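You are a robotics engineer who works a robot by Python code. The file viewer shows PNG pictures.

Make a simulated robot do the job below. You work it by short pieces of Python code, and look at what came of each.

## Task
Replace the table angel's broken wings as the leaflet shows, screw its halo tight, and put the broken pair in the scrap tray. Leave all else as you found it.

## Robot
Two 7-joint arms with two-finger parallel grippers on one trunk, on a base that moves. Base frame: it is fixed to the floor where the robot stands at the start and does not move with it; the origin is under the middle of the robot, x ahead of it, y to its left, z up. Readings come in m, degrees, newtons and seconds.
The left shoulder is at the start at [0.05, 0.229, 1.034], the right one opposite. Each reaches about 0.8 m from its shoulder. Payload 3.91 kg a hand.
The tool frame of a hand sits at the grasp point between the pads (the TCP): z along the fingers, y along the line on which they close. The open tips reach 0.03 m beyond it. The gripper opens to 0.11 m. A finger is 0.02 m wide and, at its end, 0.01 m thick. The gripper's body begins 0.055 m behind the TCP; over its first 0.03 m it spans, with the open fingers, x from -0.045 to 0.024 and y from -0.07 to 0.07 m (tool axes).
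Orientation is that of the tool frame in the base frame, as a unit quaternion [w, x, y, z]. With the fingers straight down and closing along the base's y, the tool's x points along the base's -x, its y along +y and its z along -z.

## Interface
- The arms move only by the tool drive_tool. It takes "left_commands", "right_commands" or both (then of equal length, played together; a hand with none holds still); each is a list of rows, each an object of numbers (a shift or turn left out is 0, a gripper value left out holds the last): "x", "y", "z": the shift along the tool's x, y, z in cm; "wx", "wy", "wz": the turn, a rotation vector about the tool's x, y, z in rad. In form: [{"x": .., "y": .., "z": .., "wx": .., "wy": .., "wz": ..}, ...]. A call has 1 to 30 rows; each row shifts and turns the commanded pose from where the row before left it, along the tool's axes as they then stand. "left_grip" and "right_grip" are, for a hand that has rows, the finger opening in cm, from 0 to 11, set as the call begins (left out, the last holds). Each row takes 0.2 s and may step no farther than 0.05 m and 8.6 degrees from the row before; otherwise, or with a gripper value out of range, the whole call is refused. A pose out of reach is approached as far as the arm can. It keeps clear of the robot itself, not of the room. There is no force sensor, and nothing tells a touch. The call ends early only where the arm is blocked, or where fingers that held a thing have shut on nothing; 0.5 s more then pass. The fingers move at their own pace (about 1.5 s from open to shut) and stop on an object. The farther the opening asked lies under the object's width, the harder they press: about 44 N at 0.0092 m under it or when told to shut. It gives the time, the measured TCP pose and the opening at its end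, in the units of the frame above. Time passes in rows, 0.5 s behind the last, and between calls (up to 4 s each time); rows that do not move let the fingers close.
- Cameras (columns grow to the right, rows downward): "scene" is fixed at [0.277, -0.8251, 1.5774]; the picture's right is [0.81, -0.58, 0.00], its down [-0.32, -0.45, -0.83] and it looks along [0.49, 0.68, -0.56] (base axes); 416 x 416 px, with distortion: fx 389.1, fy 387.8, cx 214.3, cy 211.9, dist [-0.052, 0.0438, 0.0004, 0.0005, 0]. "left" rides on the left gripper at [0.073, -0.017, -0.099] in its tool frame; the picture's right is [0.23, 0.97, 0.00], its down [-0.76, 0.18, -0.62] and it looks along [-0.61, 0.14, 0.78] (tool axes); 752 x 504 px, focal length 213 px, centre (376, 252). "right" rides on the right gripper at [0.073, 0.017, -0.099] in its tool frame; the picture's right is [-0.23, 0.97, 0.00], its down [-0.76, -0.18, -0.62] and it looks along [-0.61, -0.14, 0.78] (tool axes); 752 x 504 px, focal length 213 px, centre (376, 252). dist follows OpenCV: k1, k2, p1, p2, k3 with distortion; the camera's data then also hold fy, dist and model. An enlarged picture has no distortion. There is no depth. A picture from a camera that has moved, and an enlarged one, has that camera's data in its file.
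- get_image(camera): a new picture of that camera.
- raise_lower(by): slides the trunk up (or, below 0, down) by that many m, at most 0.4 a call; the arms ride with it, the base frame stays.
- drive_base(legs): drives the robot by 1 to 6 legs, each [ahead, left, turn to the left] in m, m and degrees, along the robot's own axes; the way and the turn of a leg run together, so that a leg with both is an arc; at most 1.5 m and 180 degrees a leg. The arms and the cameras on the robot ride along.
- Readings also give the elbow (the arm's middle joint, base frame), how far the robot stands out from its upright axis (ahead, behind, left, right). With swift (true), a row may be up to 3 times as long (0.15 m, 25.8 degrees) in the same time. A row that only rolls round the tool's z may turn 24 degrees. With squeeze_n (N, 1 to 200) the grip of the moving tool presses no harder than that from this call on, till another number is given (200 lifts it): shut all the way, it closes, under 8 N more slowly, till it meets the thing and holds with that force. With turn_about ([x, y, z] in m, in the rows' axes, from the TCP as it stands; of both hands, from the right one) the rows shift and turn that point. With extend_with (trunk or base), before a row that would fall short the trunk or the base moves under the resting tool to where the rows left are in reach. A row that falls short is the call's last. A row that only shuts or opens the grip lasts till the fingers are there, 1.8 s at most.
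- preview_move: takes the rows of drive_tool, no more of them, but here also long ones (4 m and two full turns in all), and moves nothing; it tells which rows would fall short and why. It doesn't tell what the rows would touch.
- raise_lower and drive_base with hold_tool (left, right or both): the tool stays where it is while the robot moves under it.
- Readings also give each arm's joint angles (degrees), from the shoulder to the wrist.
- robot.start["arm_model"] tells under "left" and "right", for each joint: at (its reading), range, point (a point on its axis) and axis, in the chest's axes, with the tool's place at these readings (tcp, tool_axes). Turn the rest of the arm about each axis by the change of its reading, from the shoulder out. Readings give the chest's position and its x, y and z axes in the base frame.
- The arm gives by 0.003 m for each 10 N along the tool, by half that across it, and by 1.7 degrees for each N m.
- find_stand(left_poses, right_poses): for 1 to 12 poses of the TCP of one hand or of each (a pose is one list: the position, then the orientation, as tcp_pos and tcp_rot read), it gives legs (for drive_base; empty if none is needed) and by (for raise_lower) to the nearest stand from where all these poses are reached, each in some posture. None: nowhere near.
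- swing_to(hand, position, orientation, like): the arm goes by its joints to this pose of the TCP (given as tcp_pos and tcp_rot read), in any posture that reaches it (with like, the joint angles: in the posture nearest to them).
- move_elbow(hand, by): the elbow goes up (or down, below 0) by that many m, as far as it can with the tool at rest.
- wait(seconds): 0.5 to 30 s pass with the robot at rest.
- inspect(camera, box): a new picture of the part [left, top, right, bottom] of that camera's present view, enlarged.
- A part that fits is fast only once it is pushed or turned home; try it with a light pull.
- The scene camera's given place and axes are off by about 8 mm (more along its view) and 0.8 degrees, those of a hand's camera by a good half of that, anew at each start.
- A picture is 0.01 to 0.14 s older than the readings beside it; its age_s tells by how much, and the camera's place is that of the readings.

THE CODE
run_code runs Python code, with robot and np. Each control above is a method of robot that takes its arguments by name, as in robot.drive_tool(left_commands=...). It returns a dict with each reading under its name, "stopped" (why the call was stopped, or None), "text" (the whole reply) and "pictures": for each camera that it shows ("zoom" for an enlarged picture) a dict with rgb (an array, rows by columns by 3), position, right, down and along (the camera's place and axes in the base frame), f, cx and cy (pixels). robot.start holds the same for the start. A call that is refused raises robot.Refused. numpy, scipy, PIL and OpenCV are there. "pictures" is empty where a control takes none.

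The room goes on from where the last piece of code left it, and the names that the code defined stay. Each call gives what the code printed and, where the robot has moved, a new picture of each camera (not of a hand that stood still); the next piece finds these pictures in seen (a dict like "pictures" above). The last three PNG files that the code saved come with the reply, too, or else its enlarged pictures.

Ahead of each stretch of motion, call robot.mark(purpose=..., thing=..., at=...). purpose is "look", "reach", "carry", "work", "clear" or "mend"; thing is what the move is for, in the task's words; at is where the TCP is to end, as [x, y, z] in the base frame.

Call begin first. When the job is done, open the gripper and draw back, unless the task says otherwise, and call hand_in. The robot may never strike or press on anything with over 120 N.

Request:
begin()

```text
The code runs in /workdir/runs/start0.
clock: 0.0
left_tcp_pos: [0.5089, 0.1946, 1.2169]
left_tcp_rot: [0.001, -0.001, 1.0, 0.001]
left_finger_gap: 0.11
left_joint angles: [141.0, 10.0, -132.0, 36.3, -38.1, 115.2, -161.0]
left_elbow: [0.2577, 0.2675, 1.2637]
right_tcp_pos: [0.3162, -0.1556, 1.1859]
right_tcp_rot: [0.0, 0.0, 1.0, -0.001]
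right_finger_gap: 0.1102
right_joint angles: [141.3, 37.1, -88.8, 95.2, -42.8, 115.2, -110.2]
right_elbow: [0.2103, -0.4007, 1.2383]
trunk travel left (down, up): [-0.254, 0.249]
robot x, y, heading: [0.0024, 0.0031, 0.3]
stands out: [0.554, 0.295, 0.339, 0.461]
chest position: [-0.0001, -0.0002, 1.0342]
chest axes: [[1.0, 0.0, 0.0], [0.0, 1.0, 0.0], [0.0, 0.0, 1.0]]
at 0 s; pictures: scene, right, left
```

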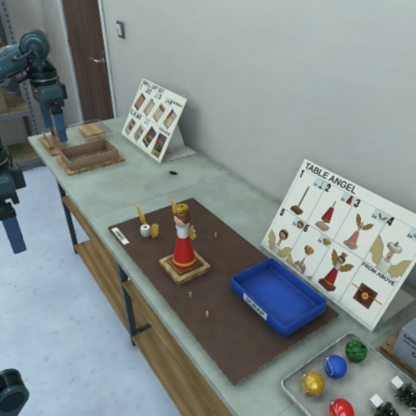

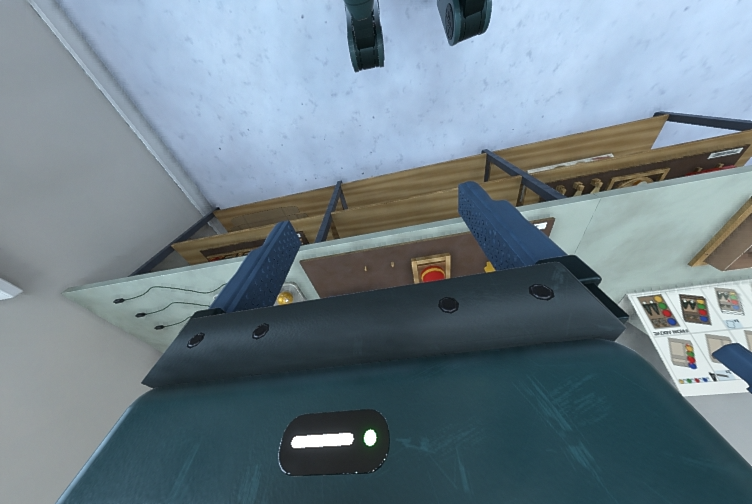

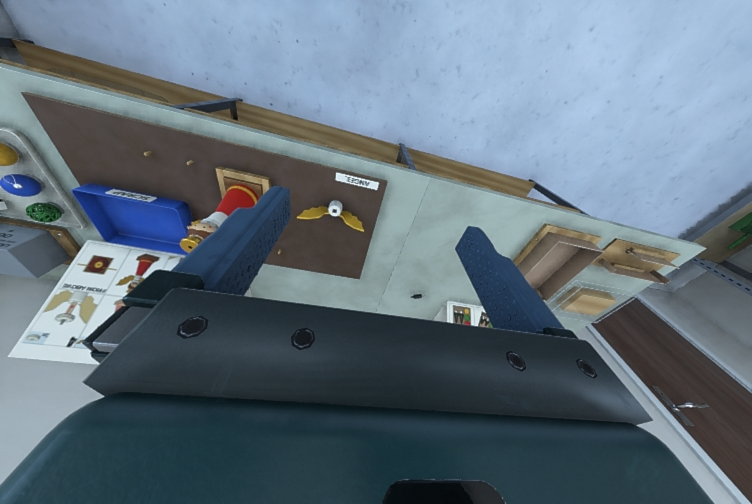

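```python
from PIL import Image
import cv2
def zoom(cam, box, name=None):
    r = robot.inspect(camera=cam, box=box)
    p = r['pictures']['zoom']
    if name: Image.fromarray(p['rgb']).save(name)
    return p
z1=zoom('scene',[255,150,416,335],'a.png')
z2=zoom('scene',[130,185,230,295],'b.png')
print(z1['rgb'].shape, {k:v for k,v in z1.items() if k!='rgb'})
print(robot.start.keys())
print(robot.start['arm_model'])
```

```text
(416, 416, 3) {'position': array([ 0.277 , -0.8251,  1.5774]), 'right': array([ 0.8121, -0.5835,  0.    ]), 'down': array([-0.3241, -0.4511, -0.8315]), 'along': array([ 0.4852,  0.6753, -0.5555]), 'f': 861.3, 'cx': -63.2, 'cy': 139.1, 'age_s': 0.045}
dict_keys(['stopped', 'text', 'clock', 'left_tcp_pos', 'left_tcp_rot', 'left_finger_gap', 'left_joint angles', 'left_elbow', 'right_tcp_pos', 'right_tcp_rot', 'right_finger_gap', 'right_joint angles', 'right_elbow', 'trunk travel left (down, up)', 'robot x, y, heading', 'stands out', 'chest position', 'chest axes', 'pictures', 'arm_model'])
{'left': {'at': [140.99, 10.0, -132.03, 36.32, -38.06, 115.16, -161.01], 'range': [[-66.0, 170.0], [-23.0, 147.0], [-147.0, 147.0], [2.0, 144.0], [-164.0, 164.0], [-115.0, 115.0], [-172.0, 172.0]], 'point': [[0.05, 0.1646, 0.0], [0.05, 0.229, 0.0], [0.1077, 0.2452, 0.0712], [0.2542, 0.2682, 0.2308], [0.334, 0.2539, 0.286], [0.5086, 0.194, 0.3729], [0.5086, 0.194, 0.3179]], 'axis': [[0.0, -1.0, 0.0], [-0.777, 0.0, 0.6295], [-0.6199, -0.1737, -0.7652], [0.504, 0.6594, -0.5579], [-0.8557, 0.2934, -0.4262], [0.3244, 0.9459, -0.0003], [-0.001, 0.0006, 1.0]], 'slides': [False, False, False, False, False, False, False], 'tcp': [0.5088, 0.1939, 0.1829], 'tool_axes': [[-1.0, -0.001, -0.001], [-0.001, 1.0, -0.0006], [0.001, -0.0006, -1.0]]}, 'right': {'at': [141.34, 37.06, -88.78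, 95.21, -42.76, 115.16, -110.23], 'range': [[-66.0, 170.0], [-23.0, 147.0], [-147.0, 147.0], [2.0, 144.0], [-164.0, 164.0], [-115.0, 115.0], [-172.0, 172.0]], 'point': [[0.05, -0.1646, 0.0], [0.05, -0.229, 0.0], [0.0964, -0.285, 0.058], [0.2117, -0.3999, 0.2029], [0.2523, -0.3289, 0.257], [0.3162, -0.1556, 0.3437], [0.3162, -0.1556, 0.2887]], 'axis': [[0.0, -1.0, 0.0], [0.7809, 0.0, -0.6246], [0.4985, -0.6026, 0.6232], [-0.7888, -0.017, 0.6145], [0.3129, 0.8493, 0.4251], [-0.9383, 0.3457, 0.0], [0.0, 0.0, -1.0]], 'slides': [False, False, False, False, False, False, False], 'tcp': [0.3162, -0.1556, 0.1537], 'tool_axes': [[-1.0, -0.0001, 0.0], [-0.0001, 1.0, 0.0], [0.0, 0.0, -1.0]]}}
at 0 s; pictures: a.png, b.png
```

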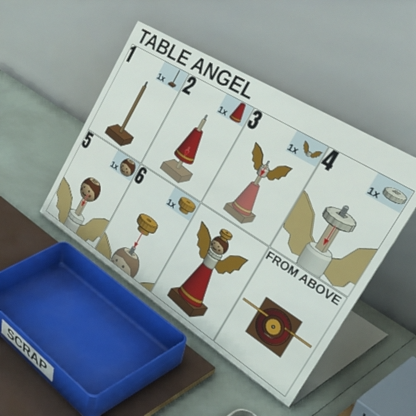

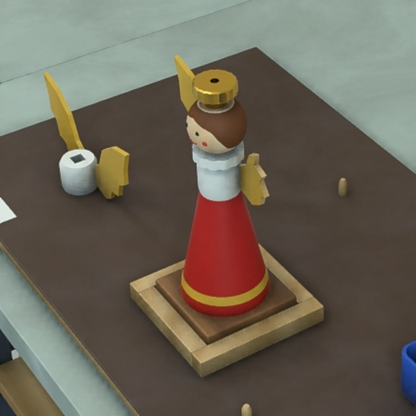

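```python
def big(p,name,s=2):
    Image.fromarray(p['rgb']).resize((p['rgb'].shape[1]*s,p['rgb'].shape[0]*s),Image.LANCZOS).save(name)
big(zoom('scene',[280,165,350,235]),'a.png')
big(zoom('scene',[335,190,416,280]),'b.png')
big(zoom('scene',[260,205,335,280]),'c.png')
```

```text
at 0 s; pictures: a.png, b.png, c.png
```

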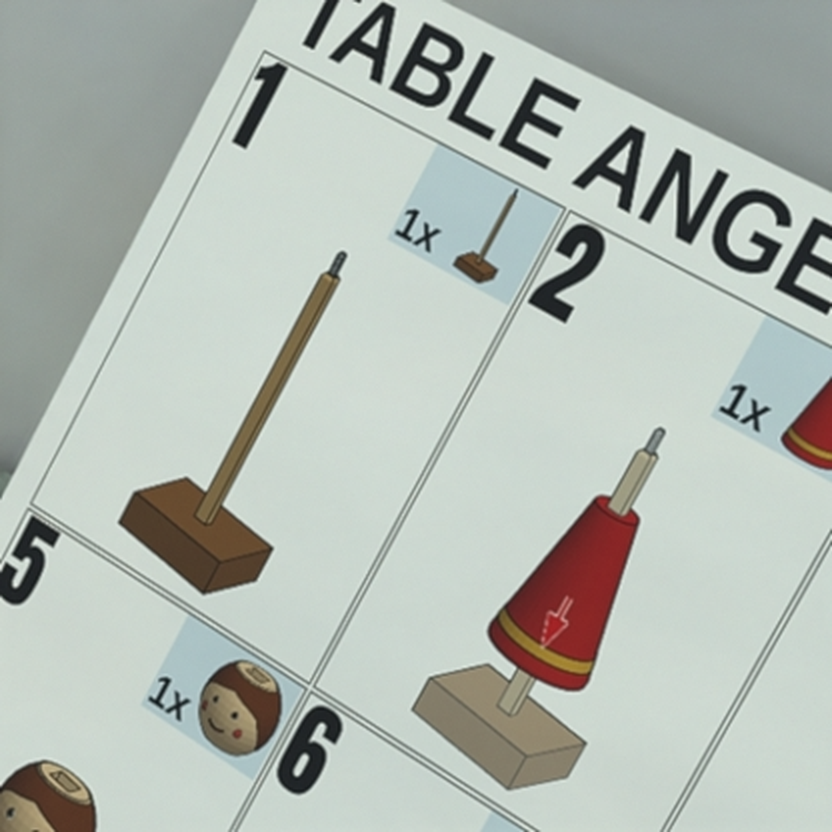

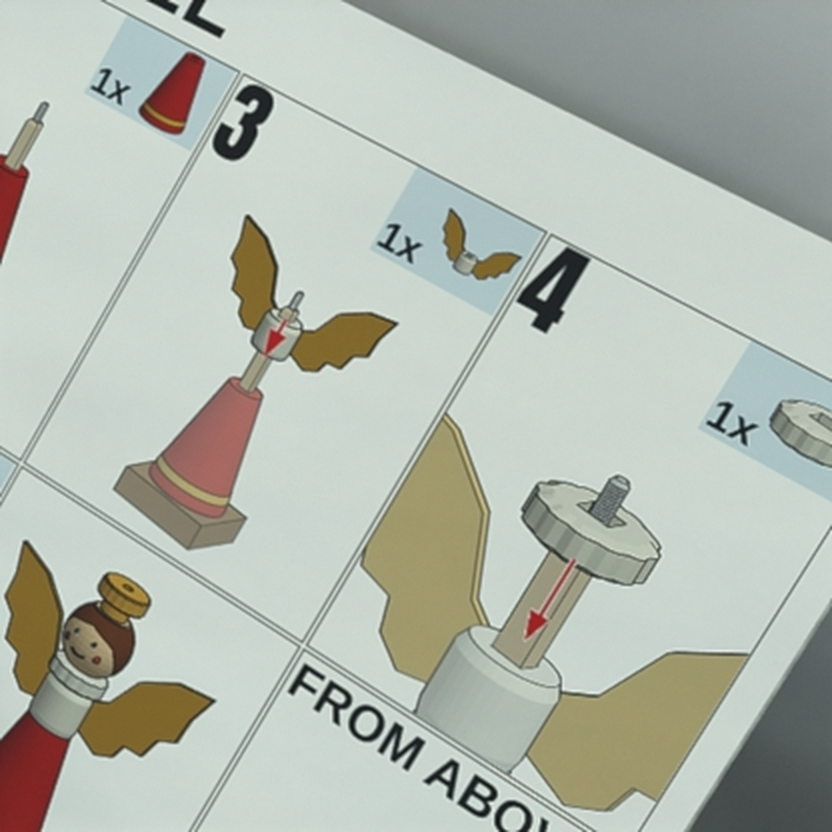

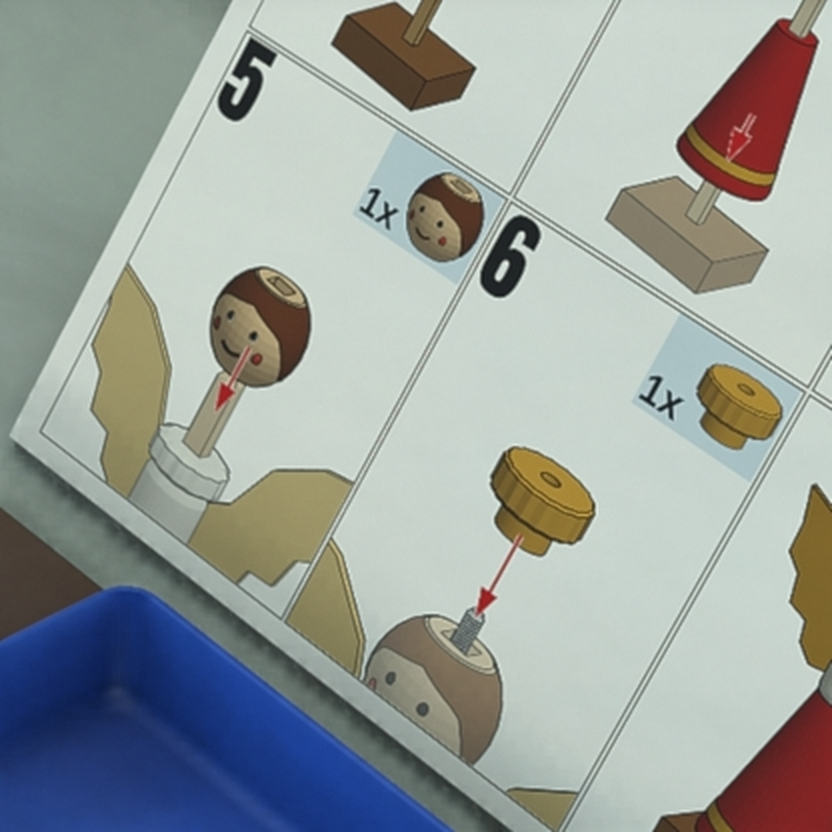

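```python
big(zoom('scene',[315,240,400,325]),'a.png')
big(zoom('scene',[155,190,215,250]),'b.png')
big(zoom('scene',[120,195,175,250]),'c.png')
```

```text
at 0 s; pictures: a.png, b.png, c.png
```

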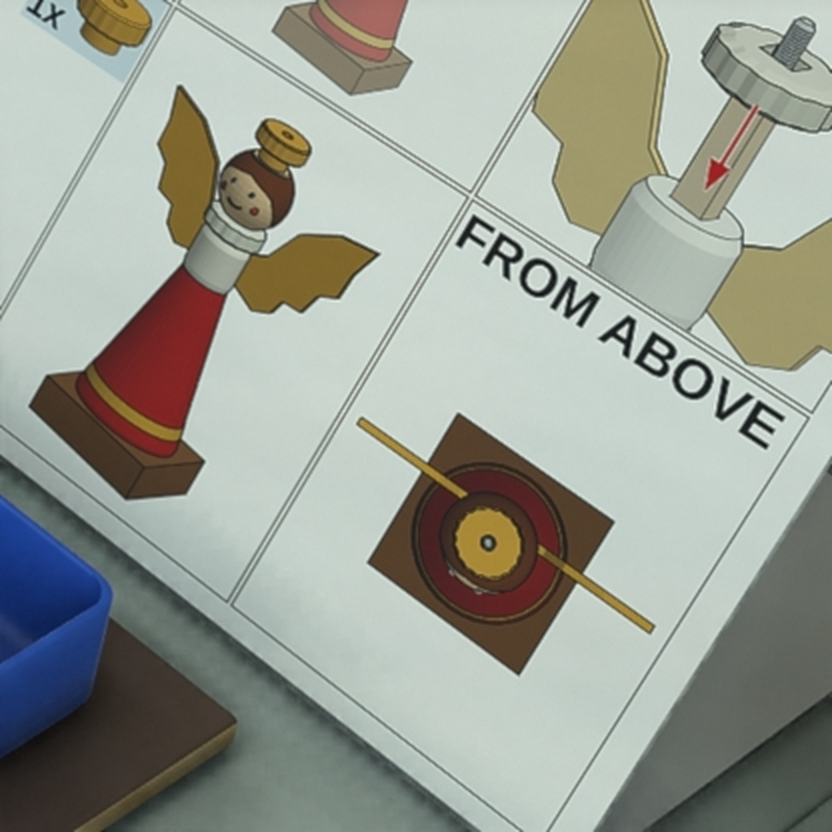

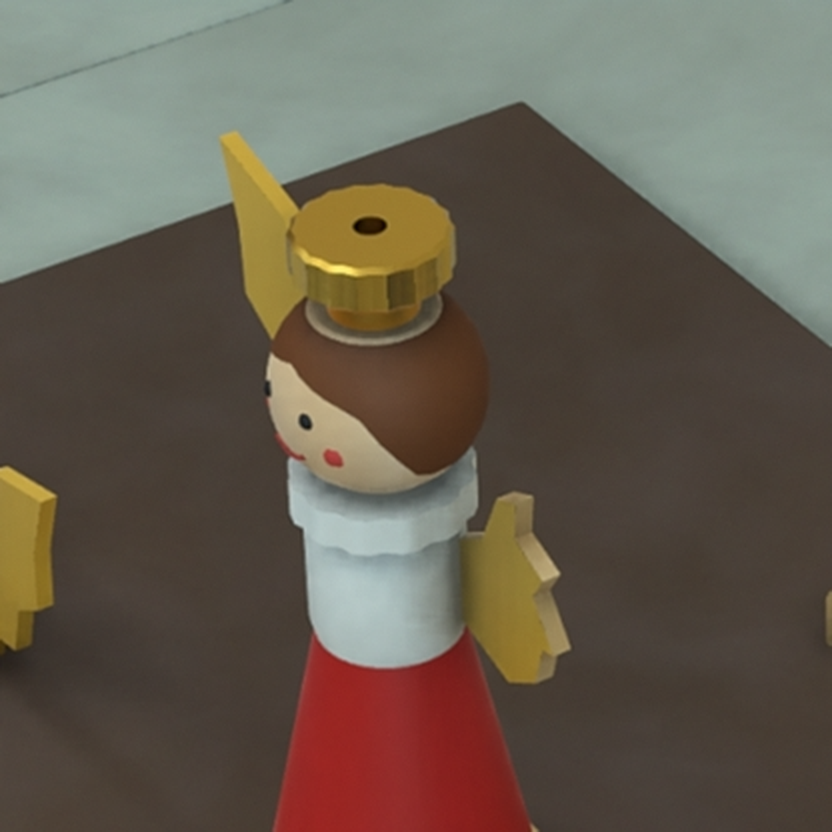

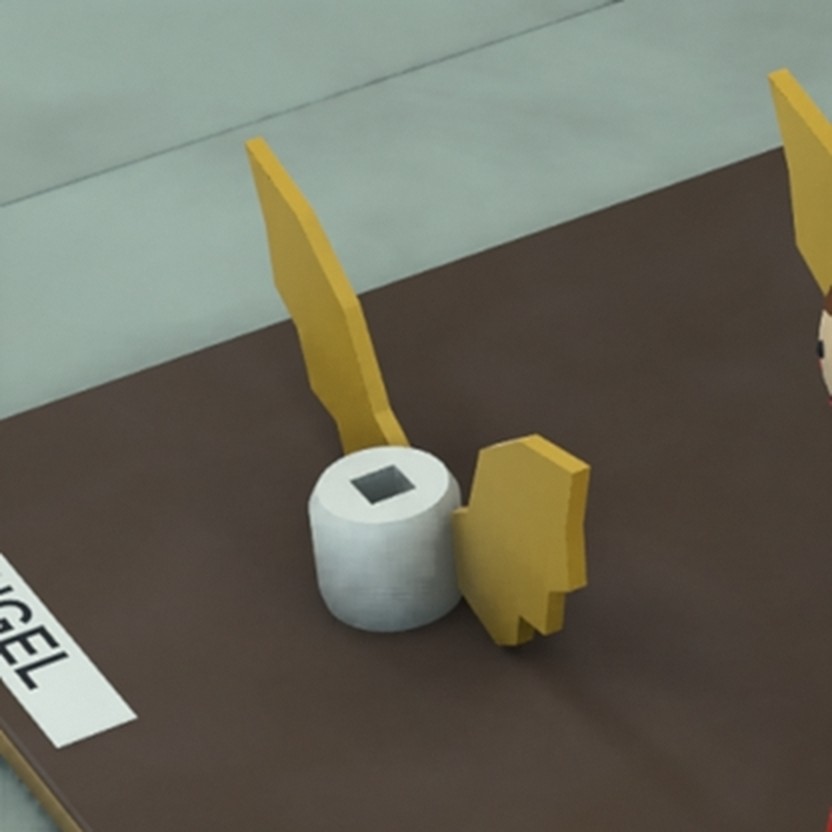

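```python
S0=robot.start['pictures']
for k in S0: print(k,{a:b for a,b in S0[k].items() if a!='rgb'})
L1=zoom('left',[170,150,290,270]); big(L1,'a.png')
L2=zoom('left',[280,160,390,270]); big(L2,'b.png')
L3=zoom('left',[120,120,240,240]); big(L3,'c.png')
for L in (L1,L2,L3): print(L['rgb'].shape,{a:b for a,b in L.items() if a!='rgb'})
```

```text
scene {'position': array([ 0.277 , -0.8251,  1.5774]), 'right': array([ 0.8121, -0.5835,  0.    ]), 'down': array([-0.3241, -0.4511, -0.8315]), 'along': array([ 0.4852,  0.6753, -0.5555]), 'f': 389.1, 'cx': 214.3, 'cy': 211.9, 'fy': 387.8, 'dist': array([-0.052 ,  0.0438,  0.0004,  0.0005,  0.    ]), 'model': 'radial', 'age_s': 0.045}
right {'position': array([ 0.2434, -0.1393,  1.2862]), 'right': array([ 2.275e-01,  9.738e-01, -1.000e-04]), 'down': array([ 0.7618, -0.1779,  0.6229]), 'along': array([ 0.6065, -0.1418, -0.7823]), 'f': 212.7, 'cx': 376.0, 'cy': 252.0, 'age_s': 0.036}
left {'position': array([0.4353, 0.1765, 1.3142]), 'right': array([-2.290e-01,  9.734e-01, -7.000e-04]), 'down': array([0.7602, 0.1792, 0.6246]), 'along': array([ 0.6081,  0.1425, -0.781 ]), 'f': 212.7, 'cx': 376.0, 'cy': 252.0, 'age_s': 0.047}
(504, 752, 3) {'position': array([0.4353, 0.1765, 1.3142]), 'right': array([-2.290e-01,  9.734e-01, -7.000e-04]), 'down': array([0.7602, 0.1792, 0.6246]), 'along': array([ 0.6081,  0.1425, -0.781 ]), 'f': 893.4, 'cx': 989.2, 'cy': 428.4, 'age_s': 0.047}
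(504, 752, 3) {'position': array([0.4353, 0.1765, 1.3142]), 'right': array([-2.290e-01,  9.734e-01, -7.000e-04]), 'down': array([0.7602, 0.1792, 0.6246]), 'along': array([ 0.6081,  0.1425, -0.781 ]), 'f': 974.6, 'cx': 563.9, 'cy': 421.5, 'age_s': 0.047}
(504, 752, 3) {'position': array([0.4353, 0.1765, 1.3142]), 'right': array([-2.290e-01,  9.734e-01, -7.000e-04]), 'down': array([0.7602, 0.1792, 0.6246]), 'along': array([ 0.6081,  0.1425, -0.781 ]), 'f': 893.4, 'cx': 1199.2, 'cy': 554.4, 'age_s': 0.047}
at 0 s; pictures: a.png, b.png, c.png
```

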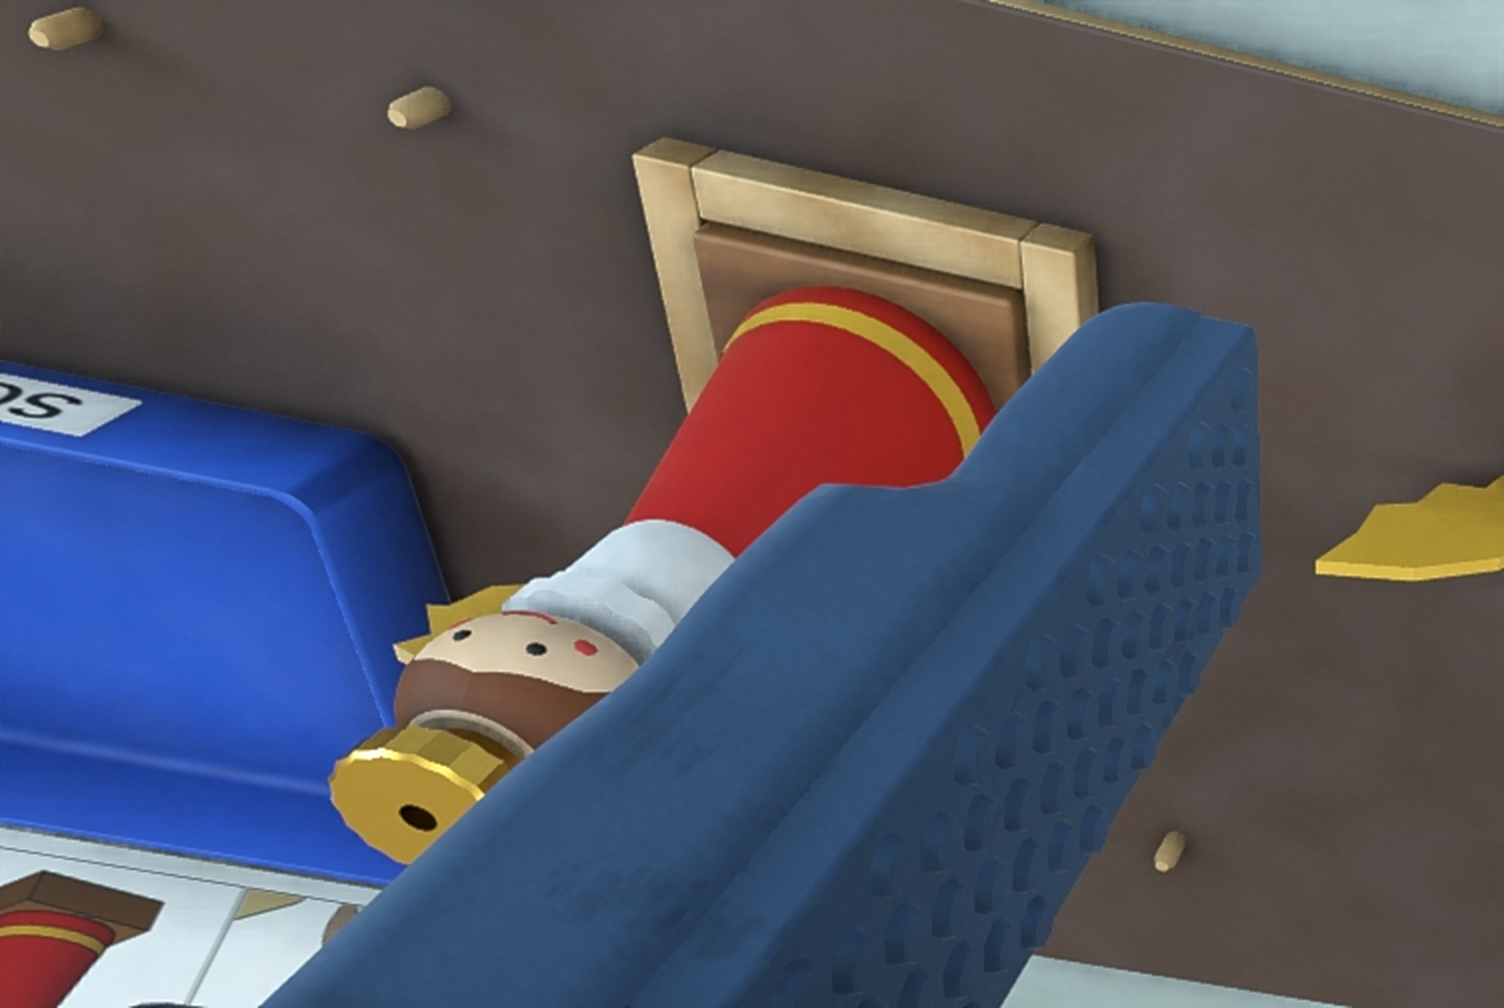

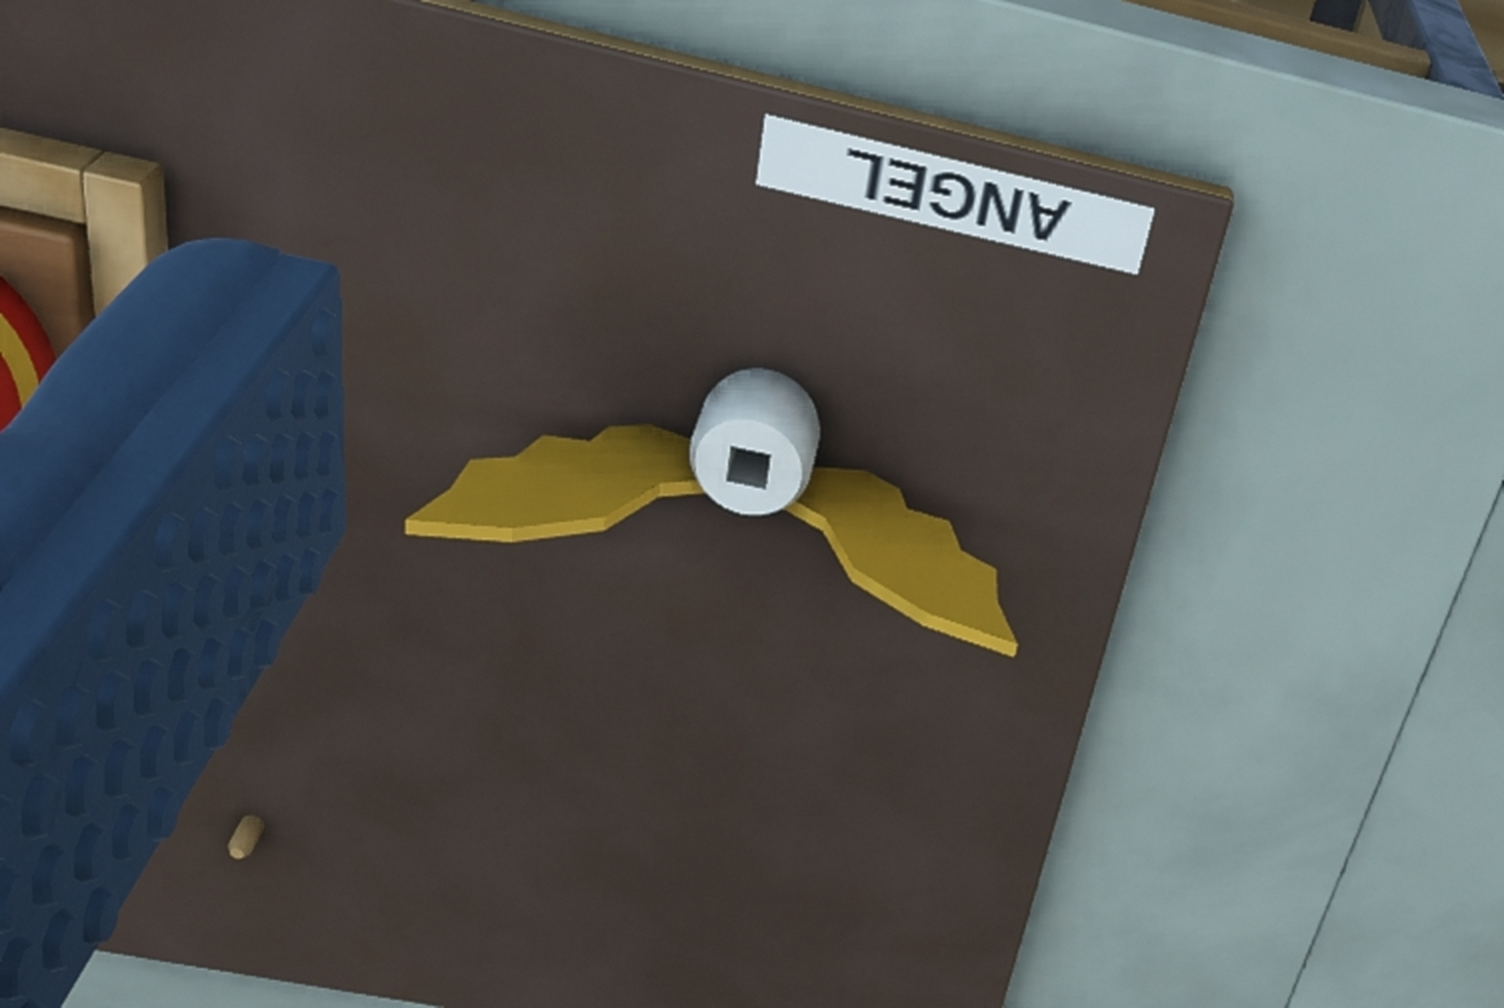

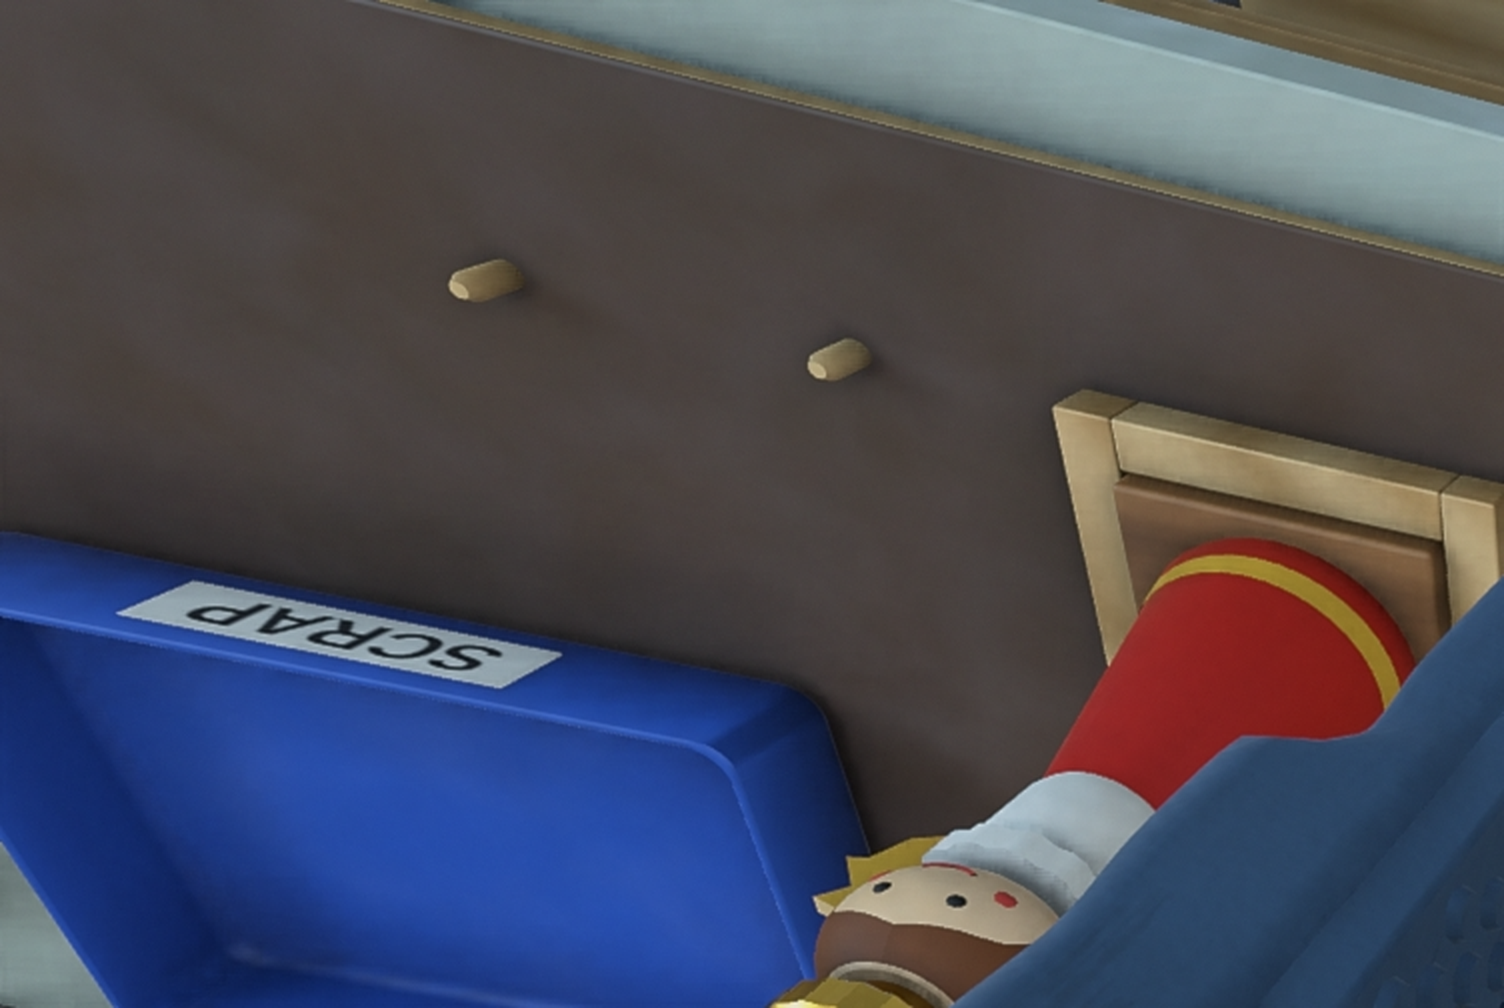

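```python
Sa=zoom('scene',[155,190,225,260]); big(Sa,'a.png')
Sb=zoom('scene',[150,245,230,325]); big(Sb,'b.png')
R1=zoom('right',[350,220,500,320]); big(R1,'c.png')
Sc=zoom('scene',[105,190,175,260]);
```

```text
at 0 s; pictures: a.png, b.png, c.png
```

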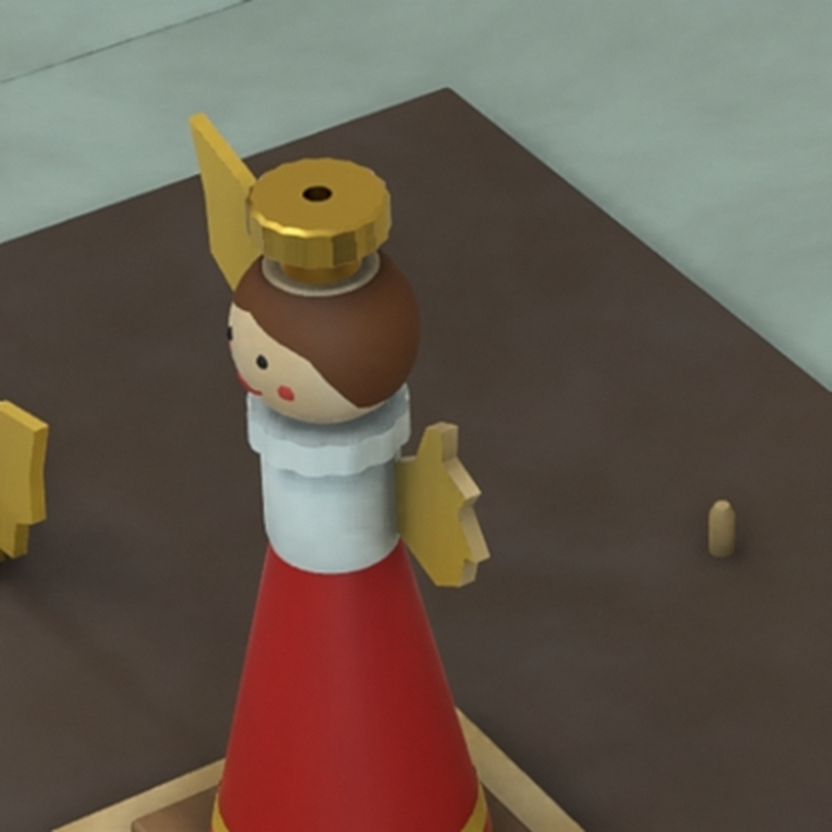

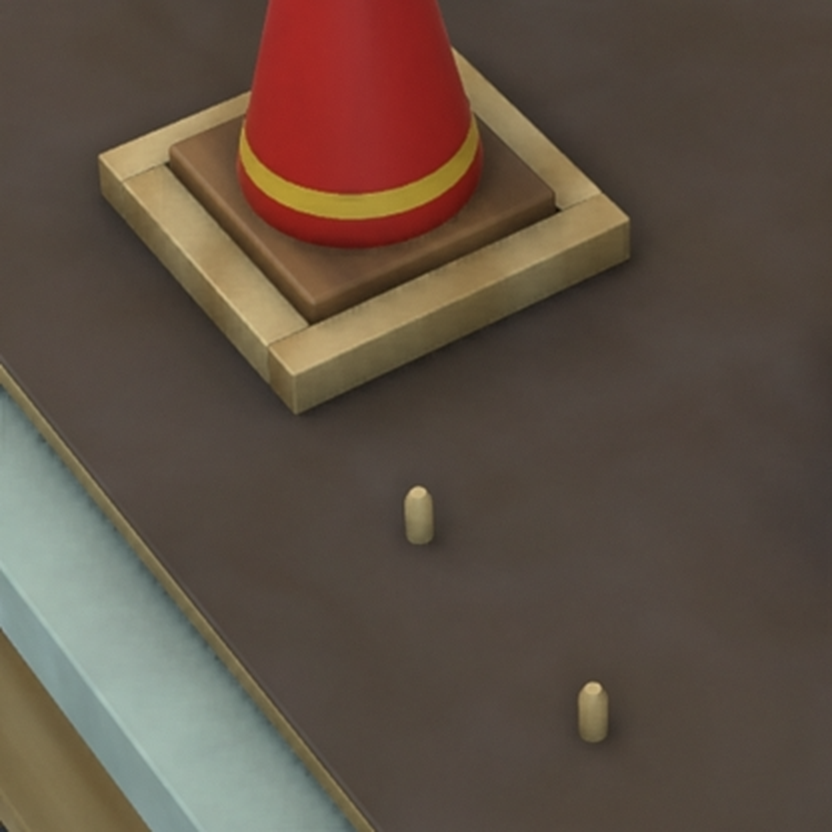

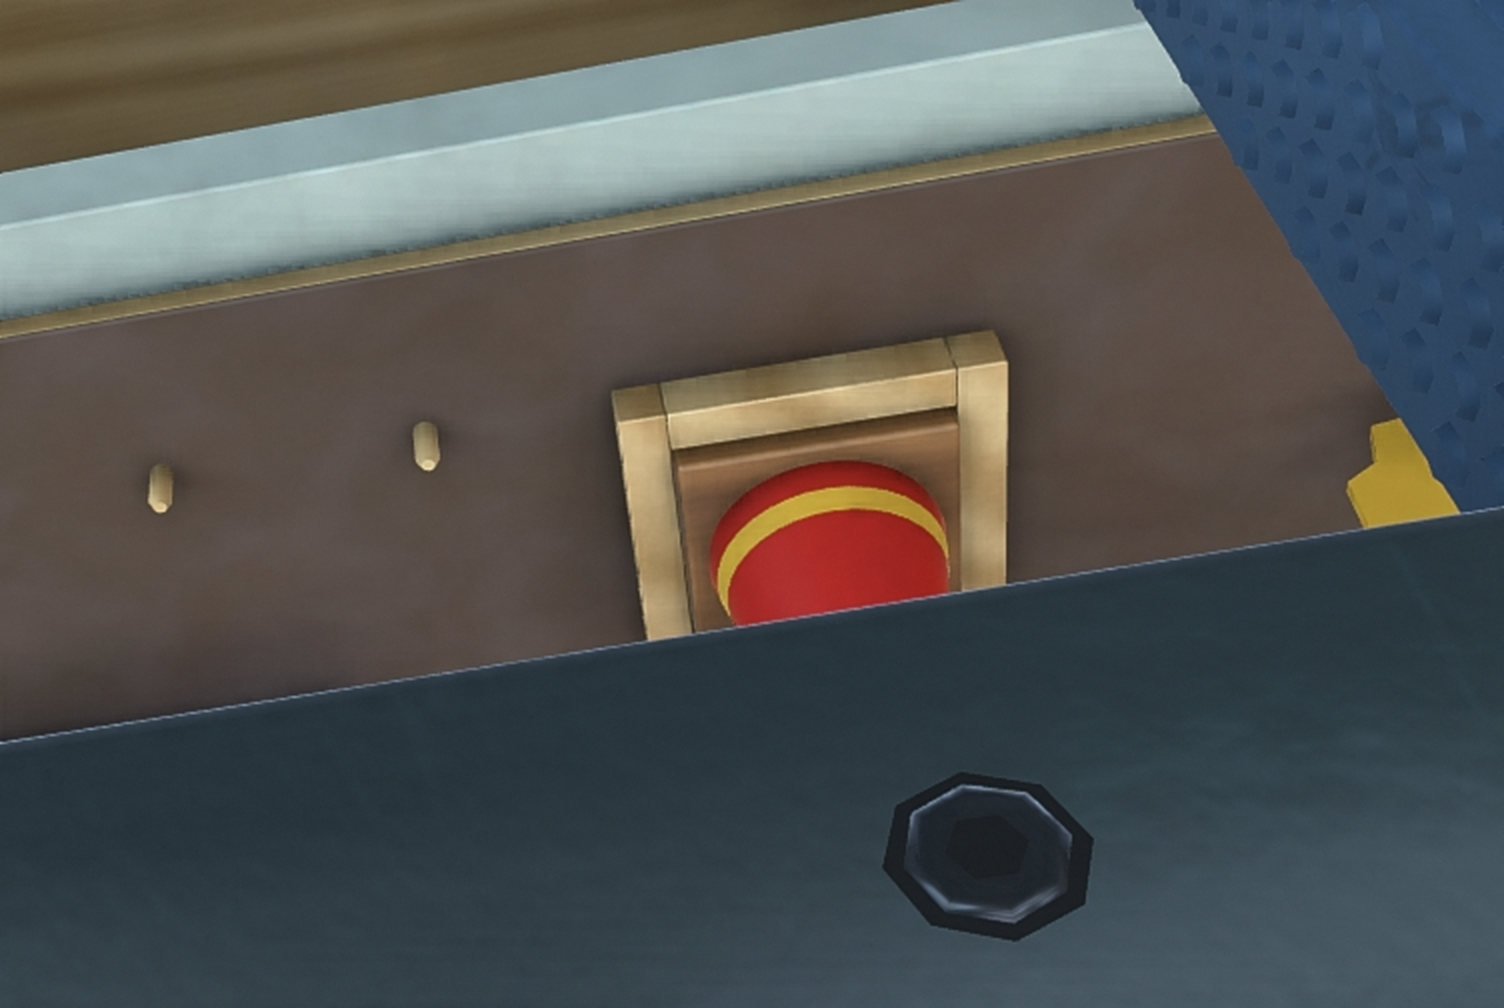

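```python
big(Sc,'a.png')
Sd=zoom('scene',[215,250,355,390]); big(Sd,'b.png')
R2=zoom('right',[290,230,410,310]); big(R2,'c.png')
```

```text
at 0 s; pictures: a.png, b.png, c.png
```

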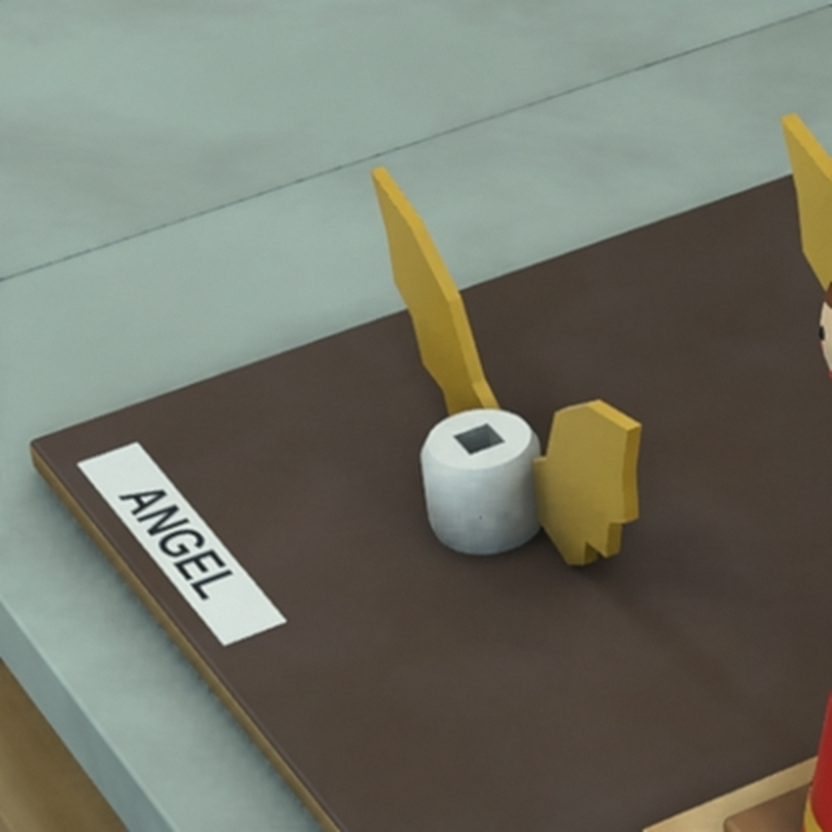

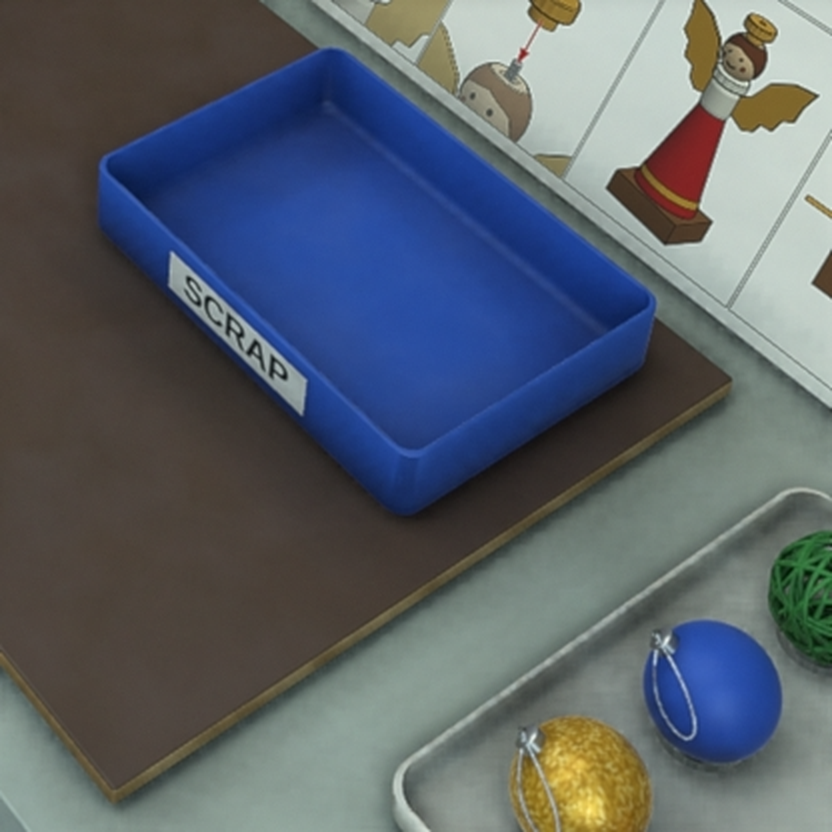

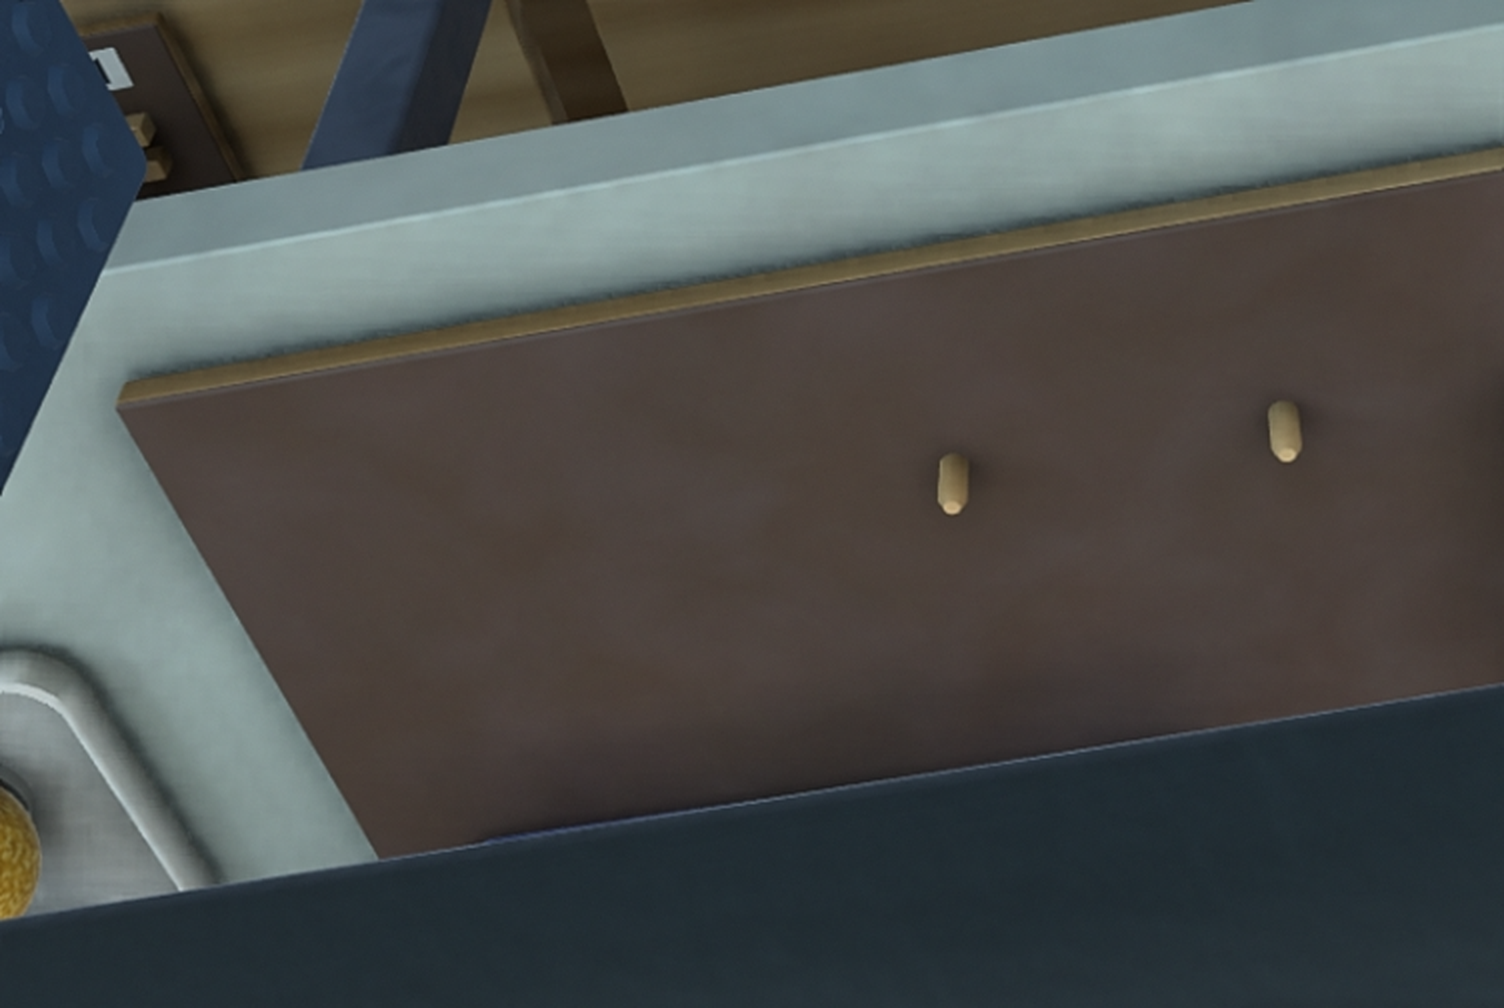

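```python
from scipy.spatial.transform import Rotation as Rot
from scipy.optimize import least_squares
np.set_printoptions(precision=4,suppress=True,linewidth=150)
def camR(p): return np.array([p['right'],p['down'],p['along']]).T
OBS=[]  # (cam, pic, name, u, v, sigma)
def ob(cam,p,name,u,v,s=2,sig=1.0): OBS.append((cam,{k:p[k] for k in p if k!='rgb'},name,u/s,v/s,sig))
CAL={'scene':np.zeros(6),'left':np.zeros(6),'right':np.zeros(6)}
def pose(cam,p,cal=None):
    c=(cal or CAL)[cam]; R=camR(p)
    return p['position']+R@c[:3], R@Rot.from_rotvec(c[3:]).as_matrix()
def proj(cam,p,X,cal=None):
    o,R=pose(cam,p,cal); q=(np.asarray(X)-o)@R
    return np.stack([p['cx']+p['f']*q[...,0]/q[...,2],p['cy']+p['f']*q[...,1]/q[...,2]],-1)
def ray(cam,p,u,v):
    o,R=pose(cam,p); d=R@np.array([(u-p['cx'])/p['f'],(v-p['cy'])/p['f'],1]); return o,d/np.linalg.norm(d)
def onz(cam,p,u,v,z,s=2):
    o,d=ray(cam,p,u/s,v/s); return o+d*(z-o[2])/d[2]
def tri(rs):
    A=np.zeros((3,3));b=np.zeros(3)
    for o,d in rs:
        M=np.eye(3)-np.outer(d,d);A+=M;b+=M@o
    return np.linalg.solve(A,b)
PT={}
def bundle(extra=None,verbose=True):
    names=sorted({o[2] for o in OBS if sum(q[2]==o[2] for q in OBS)>1})
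    X0=[tri([ray(c,p,u,v) for c,p,n,u,v,s in OBS if n==nm]) for nm in names]
    cams=['scene','left','right']
    pri={'scene':np.array([.006,.006,.01,.01,.01,.01]),'left':np.array([.003,.003,.005,.006,.006,.006])}; pri['right']=pri['left']
    def un(x): return {c:x[6*i:6*i+6] for i,c in enumerate(cams)},{n:x[18+3*i:21+3*i] for i,n in enumerate(names)}
    def f(x):
        cal,P=un(x); r=[cal[c]/pri[c] for c in cams]
        for c,p,n,u,v,s in OBS:
            if n in P: r.append((proj(c,p,P[n],cal)-[u,v])/s)
        if extra: r.append(np.array(extra(cal,P)))
        return np.concatenate(r)
    s=least_squares(f,np.concatenate([CAL[c] for c in cams]+X0),x_scale=0.001)
    cal,P=un(s.x); CAL.update(cal); PT.update(P)
    cov=np.linalg.inv(s.jac.T@s.jac); sc,sp=un(np.sqrt(np.diag(cov)))
    if verbose:
        for c in cams: print(c,cal[c][:3]*1e3,np.degrees(cal[c][3:]),'+-',sc[c][:3]*1e3,np.degrees(sc[c][3:]))
        for n in names: print(n,P[n],(sp[n]*1e3).round(1),[ (c[0],tuple((proj(c,p,P[n])-[u,v]).round(1).tolist())) for c,p,m,u,v,_ in OBS if m==n])
ob('scene',Sa,'halo',317.5,193); ob('left',L1,'halo',418,817.5)
ob('scene',Sa,'peg3',722,505); ob('left',L1,'peg3',1163,865); ob('left',L2,'peg3',238,853)
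ob('scene',Sb,'peg1',418.5,492); ob('left',L1,'peg1',398,116.5); ob('right',R1,'peg1',427,465); ob('right',R2,'peg1',1287,455)
ob('scene',Sb,'peg2',593,688); ob('left',L3,'peg2',458.5,290); ob('right',R1,'peg2',160,507); ob('right',R2,'peg2',952,507.5)
ob('scene',Sb,'fr_nr',296,377); ob('left',L1,'fr_nr',633,155); ob('right',R1,'fr_nr',616,424)
ob('scene',Sb,'fr_nl',98,157); ob('left',L1,'fr_nl',1076,253); ob('right',R1,'fr_nl',1007,361)
ob('scene',Sc,'nw',478.5,439); ob('left',L2,'nw',748.5,468)
ob('scene',Sc,'lab1',77,464); ob('left',L2,'lab1',1154.5,208)
ob('scene',Sc,'lab2',137,442.5); ob('left',L2,'lab2',1138.5,275)
ob('scene',Sc,'lab3',286,622); ob('left',L2,'lab3',756,185)
ob('scene',Sc,'lab4',224,645); ob('left',L2,'lab4',765,114)
ob('scene',Sc,'mat_nl',31,443); ob('left',L2,'mat_nl',1233,200)
ob('scene',Sd,'mat_nr',113,791); ob('right',R2,'mat_nr',118,407)
ob('scene',Sc,'tipL',378,170); ob('left',L2,'tipL',1016,650)
ob('scene',Sc,'tipR',633,426); ob('left',L2,'tipR',405.5,526)
ob('scene',Sa,'eyeR',262.5,361.5); ob('left',L1,'eyeR',461,635)
ob('scene',Sd,'sc1',170,252); ob('left',L3,'sc1',502,688)
ob('scene',Sd,'sc2',307,384); ob('left',L3,'sc2',117,613)
ob('scene',Sd,'sc3',303,416); ob('left',L3,'sc3',191,581)
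ob('scene',Sd,'sc4',168.5,287); ob('left',L3,'sc4',563,653)
def ex(cal,P):
    r=[(P[k][2]-P['lab1'][2])/0.0005 for k in ('lab2','lab3','lab4','mat_nl','mat_nr')]
    r+=[(P[k][2]-P['peg1'][2])/0.0005 for k in ('peg2','peg3')]
    return r
bundle(ex)
```

```text
scene [ 2.7507 -1.7565 -0.652 ] [ 0.3121  0.169  -0.0176] +- [4.7554 3.7418 7.3986] [0.1441 0.2258 0.2122]
left [-0.6445 -1.8147  4.6052] [-0.1313  0.2163  0.4324] +- [2.7493 2.5319 3.5739] [0.1939 0.2349 0.1936]
right [ 0.8318  0.7519 -5.5448] [-0.1617  0.0673 -0.1532] +- [2.6391 2.597  3.5009] [0.2711 0.253  0.1883]
eyeR [ 0.6964 -0.0819  0.9922] [4.  2.7 4.2] [('s', (0.0, -0.0)), ('l', (0.0, -0.0))]
fr_nl [ 0.6627 -0.0193  0.8275] [4.1 2.7 5.4] [('s', (0.1, -0.1)), ('l', (-0.1, 0.1)), ('r', (0.0, -0.2))]
fr_nr [ 0.6614 -0.1298  0.8277] [4.1 2.8 5.4] [('s', (-0.1, 0.2)), ('l', (-0.1, 0.3)), ('r', (0.1, -0.1))]
halo [ 0.7169 -0.075   1.0258] [4.1 2.7 4. ] [('s', (0.0, -0.1)), ('l', (0.0, -0.1))]
lab1 [0.6174 0.2287 0.8138] [4.1 3.6 5.6] [('s', (0.2, 0.3)), ('l', (0.2, -0.0))]
lab2 [0.6357 0.2288 0.8138] [4.2 3.6 5.7] [('s', (0.3, -0.0)), ('l', (0.2, -0.3))]
lab3 [0.634  0.1278 0.8139] [4.1 3.  5.6] [('s', (0.5, -0.1)), ('l', (0.2, -0.5))]
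lab4 [0.6158 0.128  0.8139] [4.  3.  5.6] [('s', (0.1, 0.3)), ('l', (0.2, 0.0))]
mat_nl [0.6111 0.2477 0.8135] [4.1 3.7 5.7] [('s', (-0.6, -0.8)), ('l', (-0.6, 0.1))]
mat_nr [ 0.6001 -0.4562  0.8137] [4.  4.5 5.6] [('s', (0.1, -0.3)), ('r', (-0.1, -0.1))]
nw [0.6995 0.1368 0.842 ] [4.4 3.1 5.4] [('s', (0.1, -0.1)), ('l', (0.0, -0.2))]
peg1 [ 0.6641 -0.1856  0.8288] [4.1 3.  5.5] [('s', (-0.5, 0.4)), ('l', (-0.3, 0.6)), ('r', (0.4, 0.0)), ('r', (-0.1, 0.1))]
peg2 [ 0.6629 -0.2664  0.829 ] [4.1 3.3 5.5] [('s', (-0.2, 0.5)), ('l', (0.3, 0.0)), ('r', (-0.1, 0.1)), ('r', (-0.0, 0.2))]
peg3 [ 0.8784 -0.0072  0.8287] [5.7 3.1 5.5] [('s', (-0.4, 0.3)), ('l', (-0.2, 0.6)), ('l', (-0.1, 0.1))]
sc1 [ 0.7679 -0.283   0.8469] [4.8 3.6 5.5] [('s', (0.4, -0.4)), ('l', (0.1, -0.3))]
sc2 [ 0.7667 -0.3747  0.8463] [4.9 4.1 5.6] [('s', (0.5, -0.6)), ('l', (0.1, -0.5))]
sc3 [ 0.7663 -0.3743  0.8258] [4.9 4.1 5.7] [('s', (0.0, -0.1)), ('l', (0.0, -0.0))]
sc4 [ 0.7677 -0.2834  0.825 ] [4.9 3.6 5.6] [('s', (0.1, -0.1)), ('l', (0.0, -0.1))]
tipL [0.7121 0.2133 0.8856] [4.6 3.5 5.1] [('s', (0.0, -0.0)), ('l', (0.0, -0.0))]
tipR [0.7091 0.0602 0.8866] [4.3 2.8 5. ] [('s', (-0.1, 0.2)), ('l', (-0.0, 0.2))]
at 0 s; pictures: none, as the robot has not moved
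```

```python
def circ(c,z,r,n=72):
    t=np.linspace(0,2*np.pi,n+1); return np.stack([c[0]+r*np.cos(t),c[1]+r*np.sin(t),np.full_like(t,z)],1)
def overlay(cam,p,curves,name,s=2,cols=None,dots=False):
    im=np.array(Image.fromarray(p['rgb']).resize((p['rgb'].shape[1]*s,p['rgb'].shape[0]*s),Image.LANCZOS))
    C=[(0,255,0),(255,0,255),(0,255,255),(255,128,0),(255,255,255),(0,0,255)]
    for i,X in enumerate(curves):
        uv=proj(cam,p,X)*s-0.5
        col=C[i%6] if cols is None else C[cols[i]]
        if dots or len(X)==1:
            for q in uv: cv2.circle(im,tuple(int(round(a*16)) for a in q),16,col,-1,cv2.LINE_AA,4)
        else: cv2.polylines(im,[np.round(uv*16).astype(np.int32)],False,col,1,cv2.LINE_AA,4)
    Image.fromarray(im).save(name)
Se=zoom('scene',[157,195,207,245])
A=PT['halo'][:2]
cur=[circ(A,1.0258,.016),circ(A,1.016,.0165),circ(A,1.008,.0095),circ(A,1.008,.0135),circ(A,.990,.022),circ(A,.972,.019),circ(A,.965,.019),circ(A,.937,.016)]
overlay('scene',Se,cur,'a.png',3,dots=True)
Sf=zoom('scene',[122,198,167,243])
N=PT['nw'][:2]
overlay('scene',Sf,[circ(N,.842,.014),circ(N,.838,.016),circ(N,.814,.016)],'b.png',3,dots=True)
```

```text
at 0 s; pictures: a.png, b.png
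```

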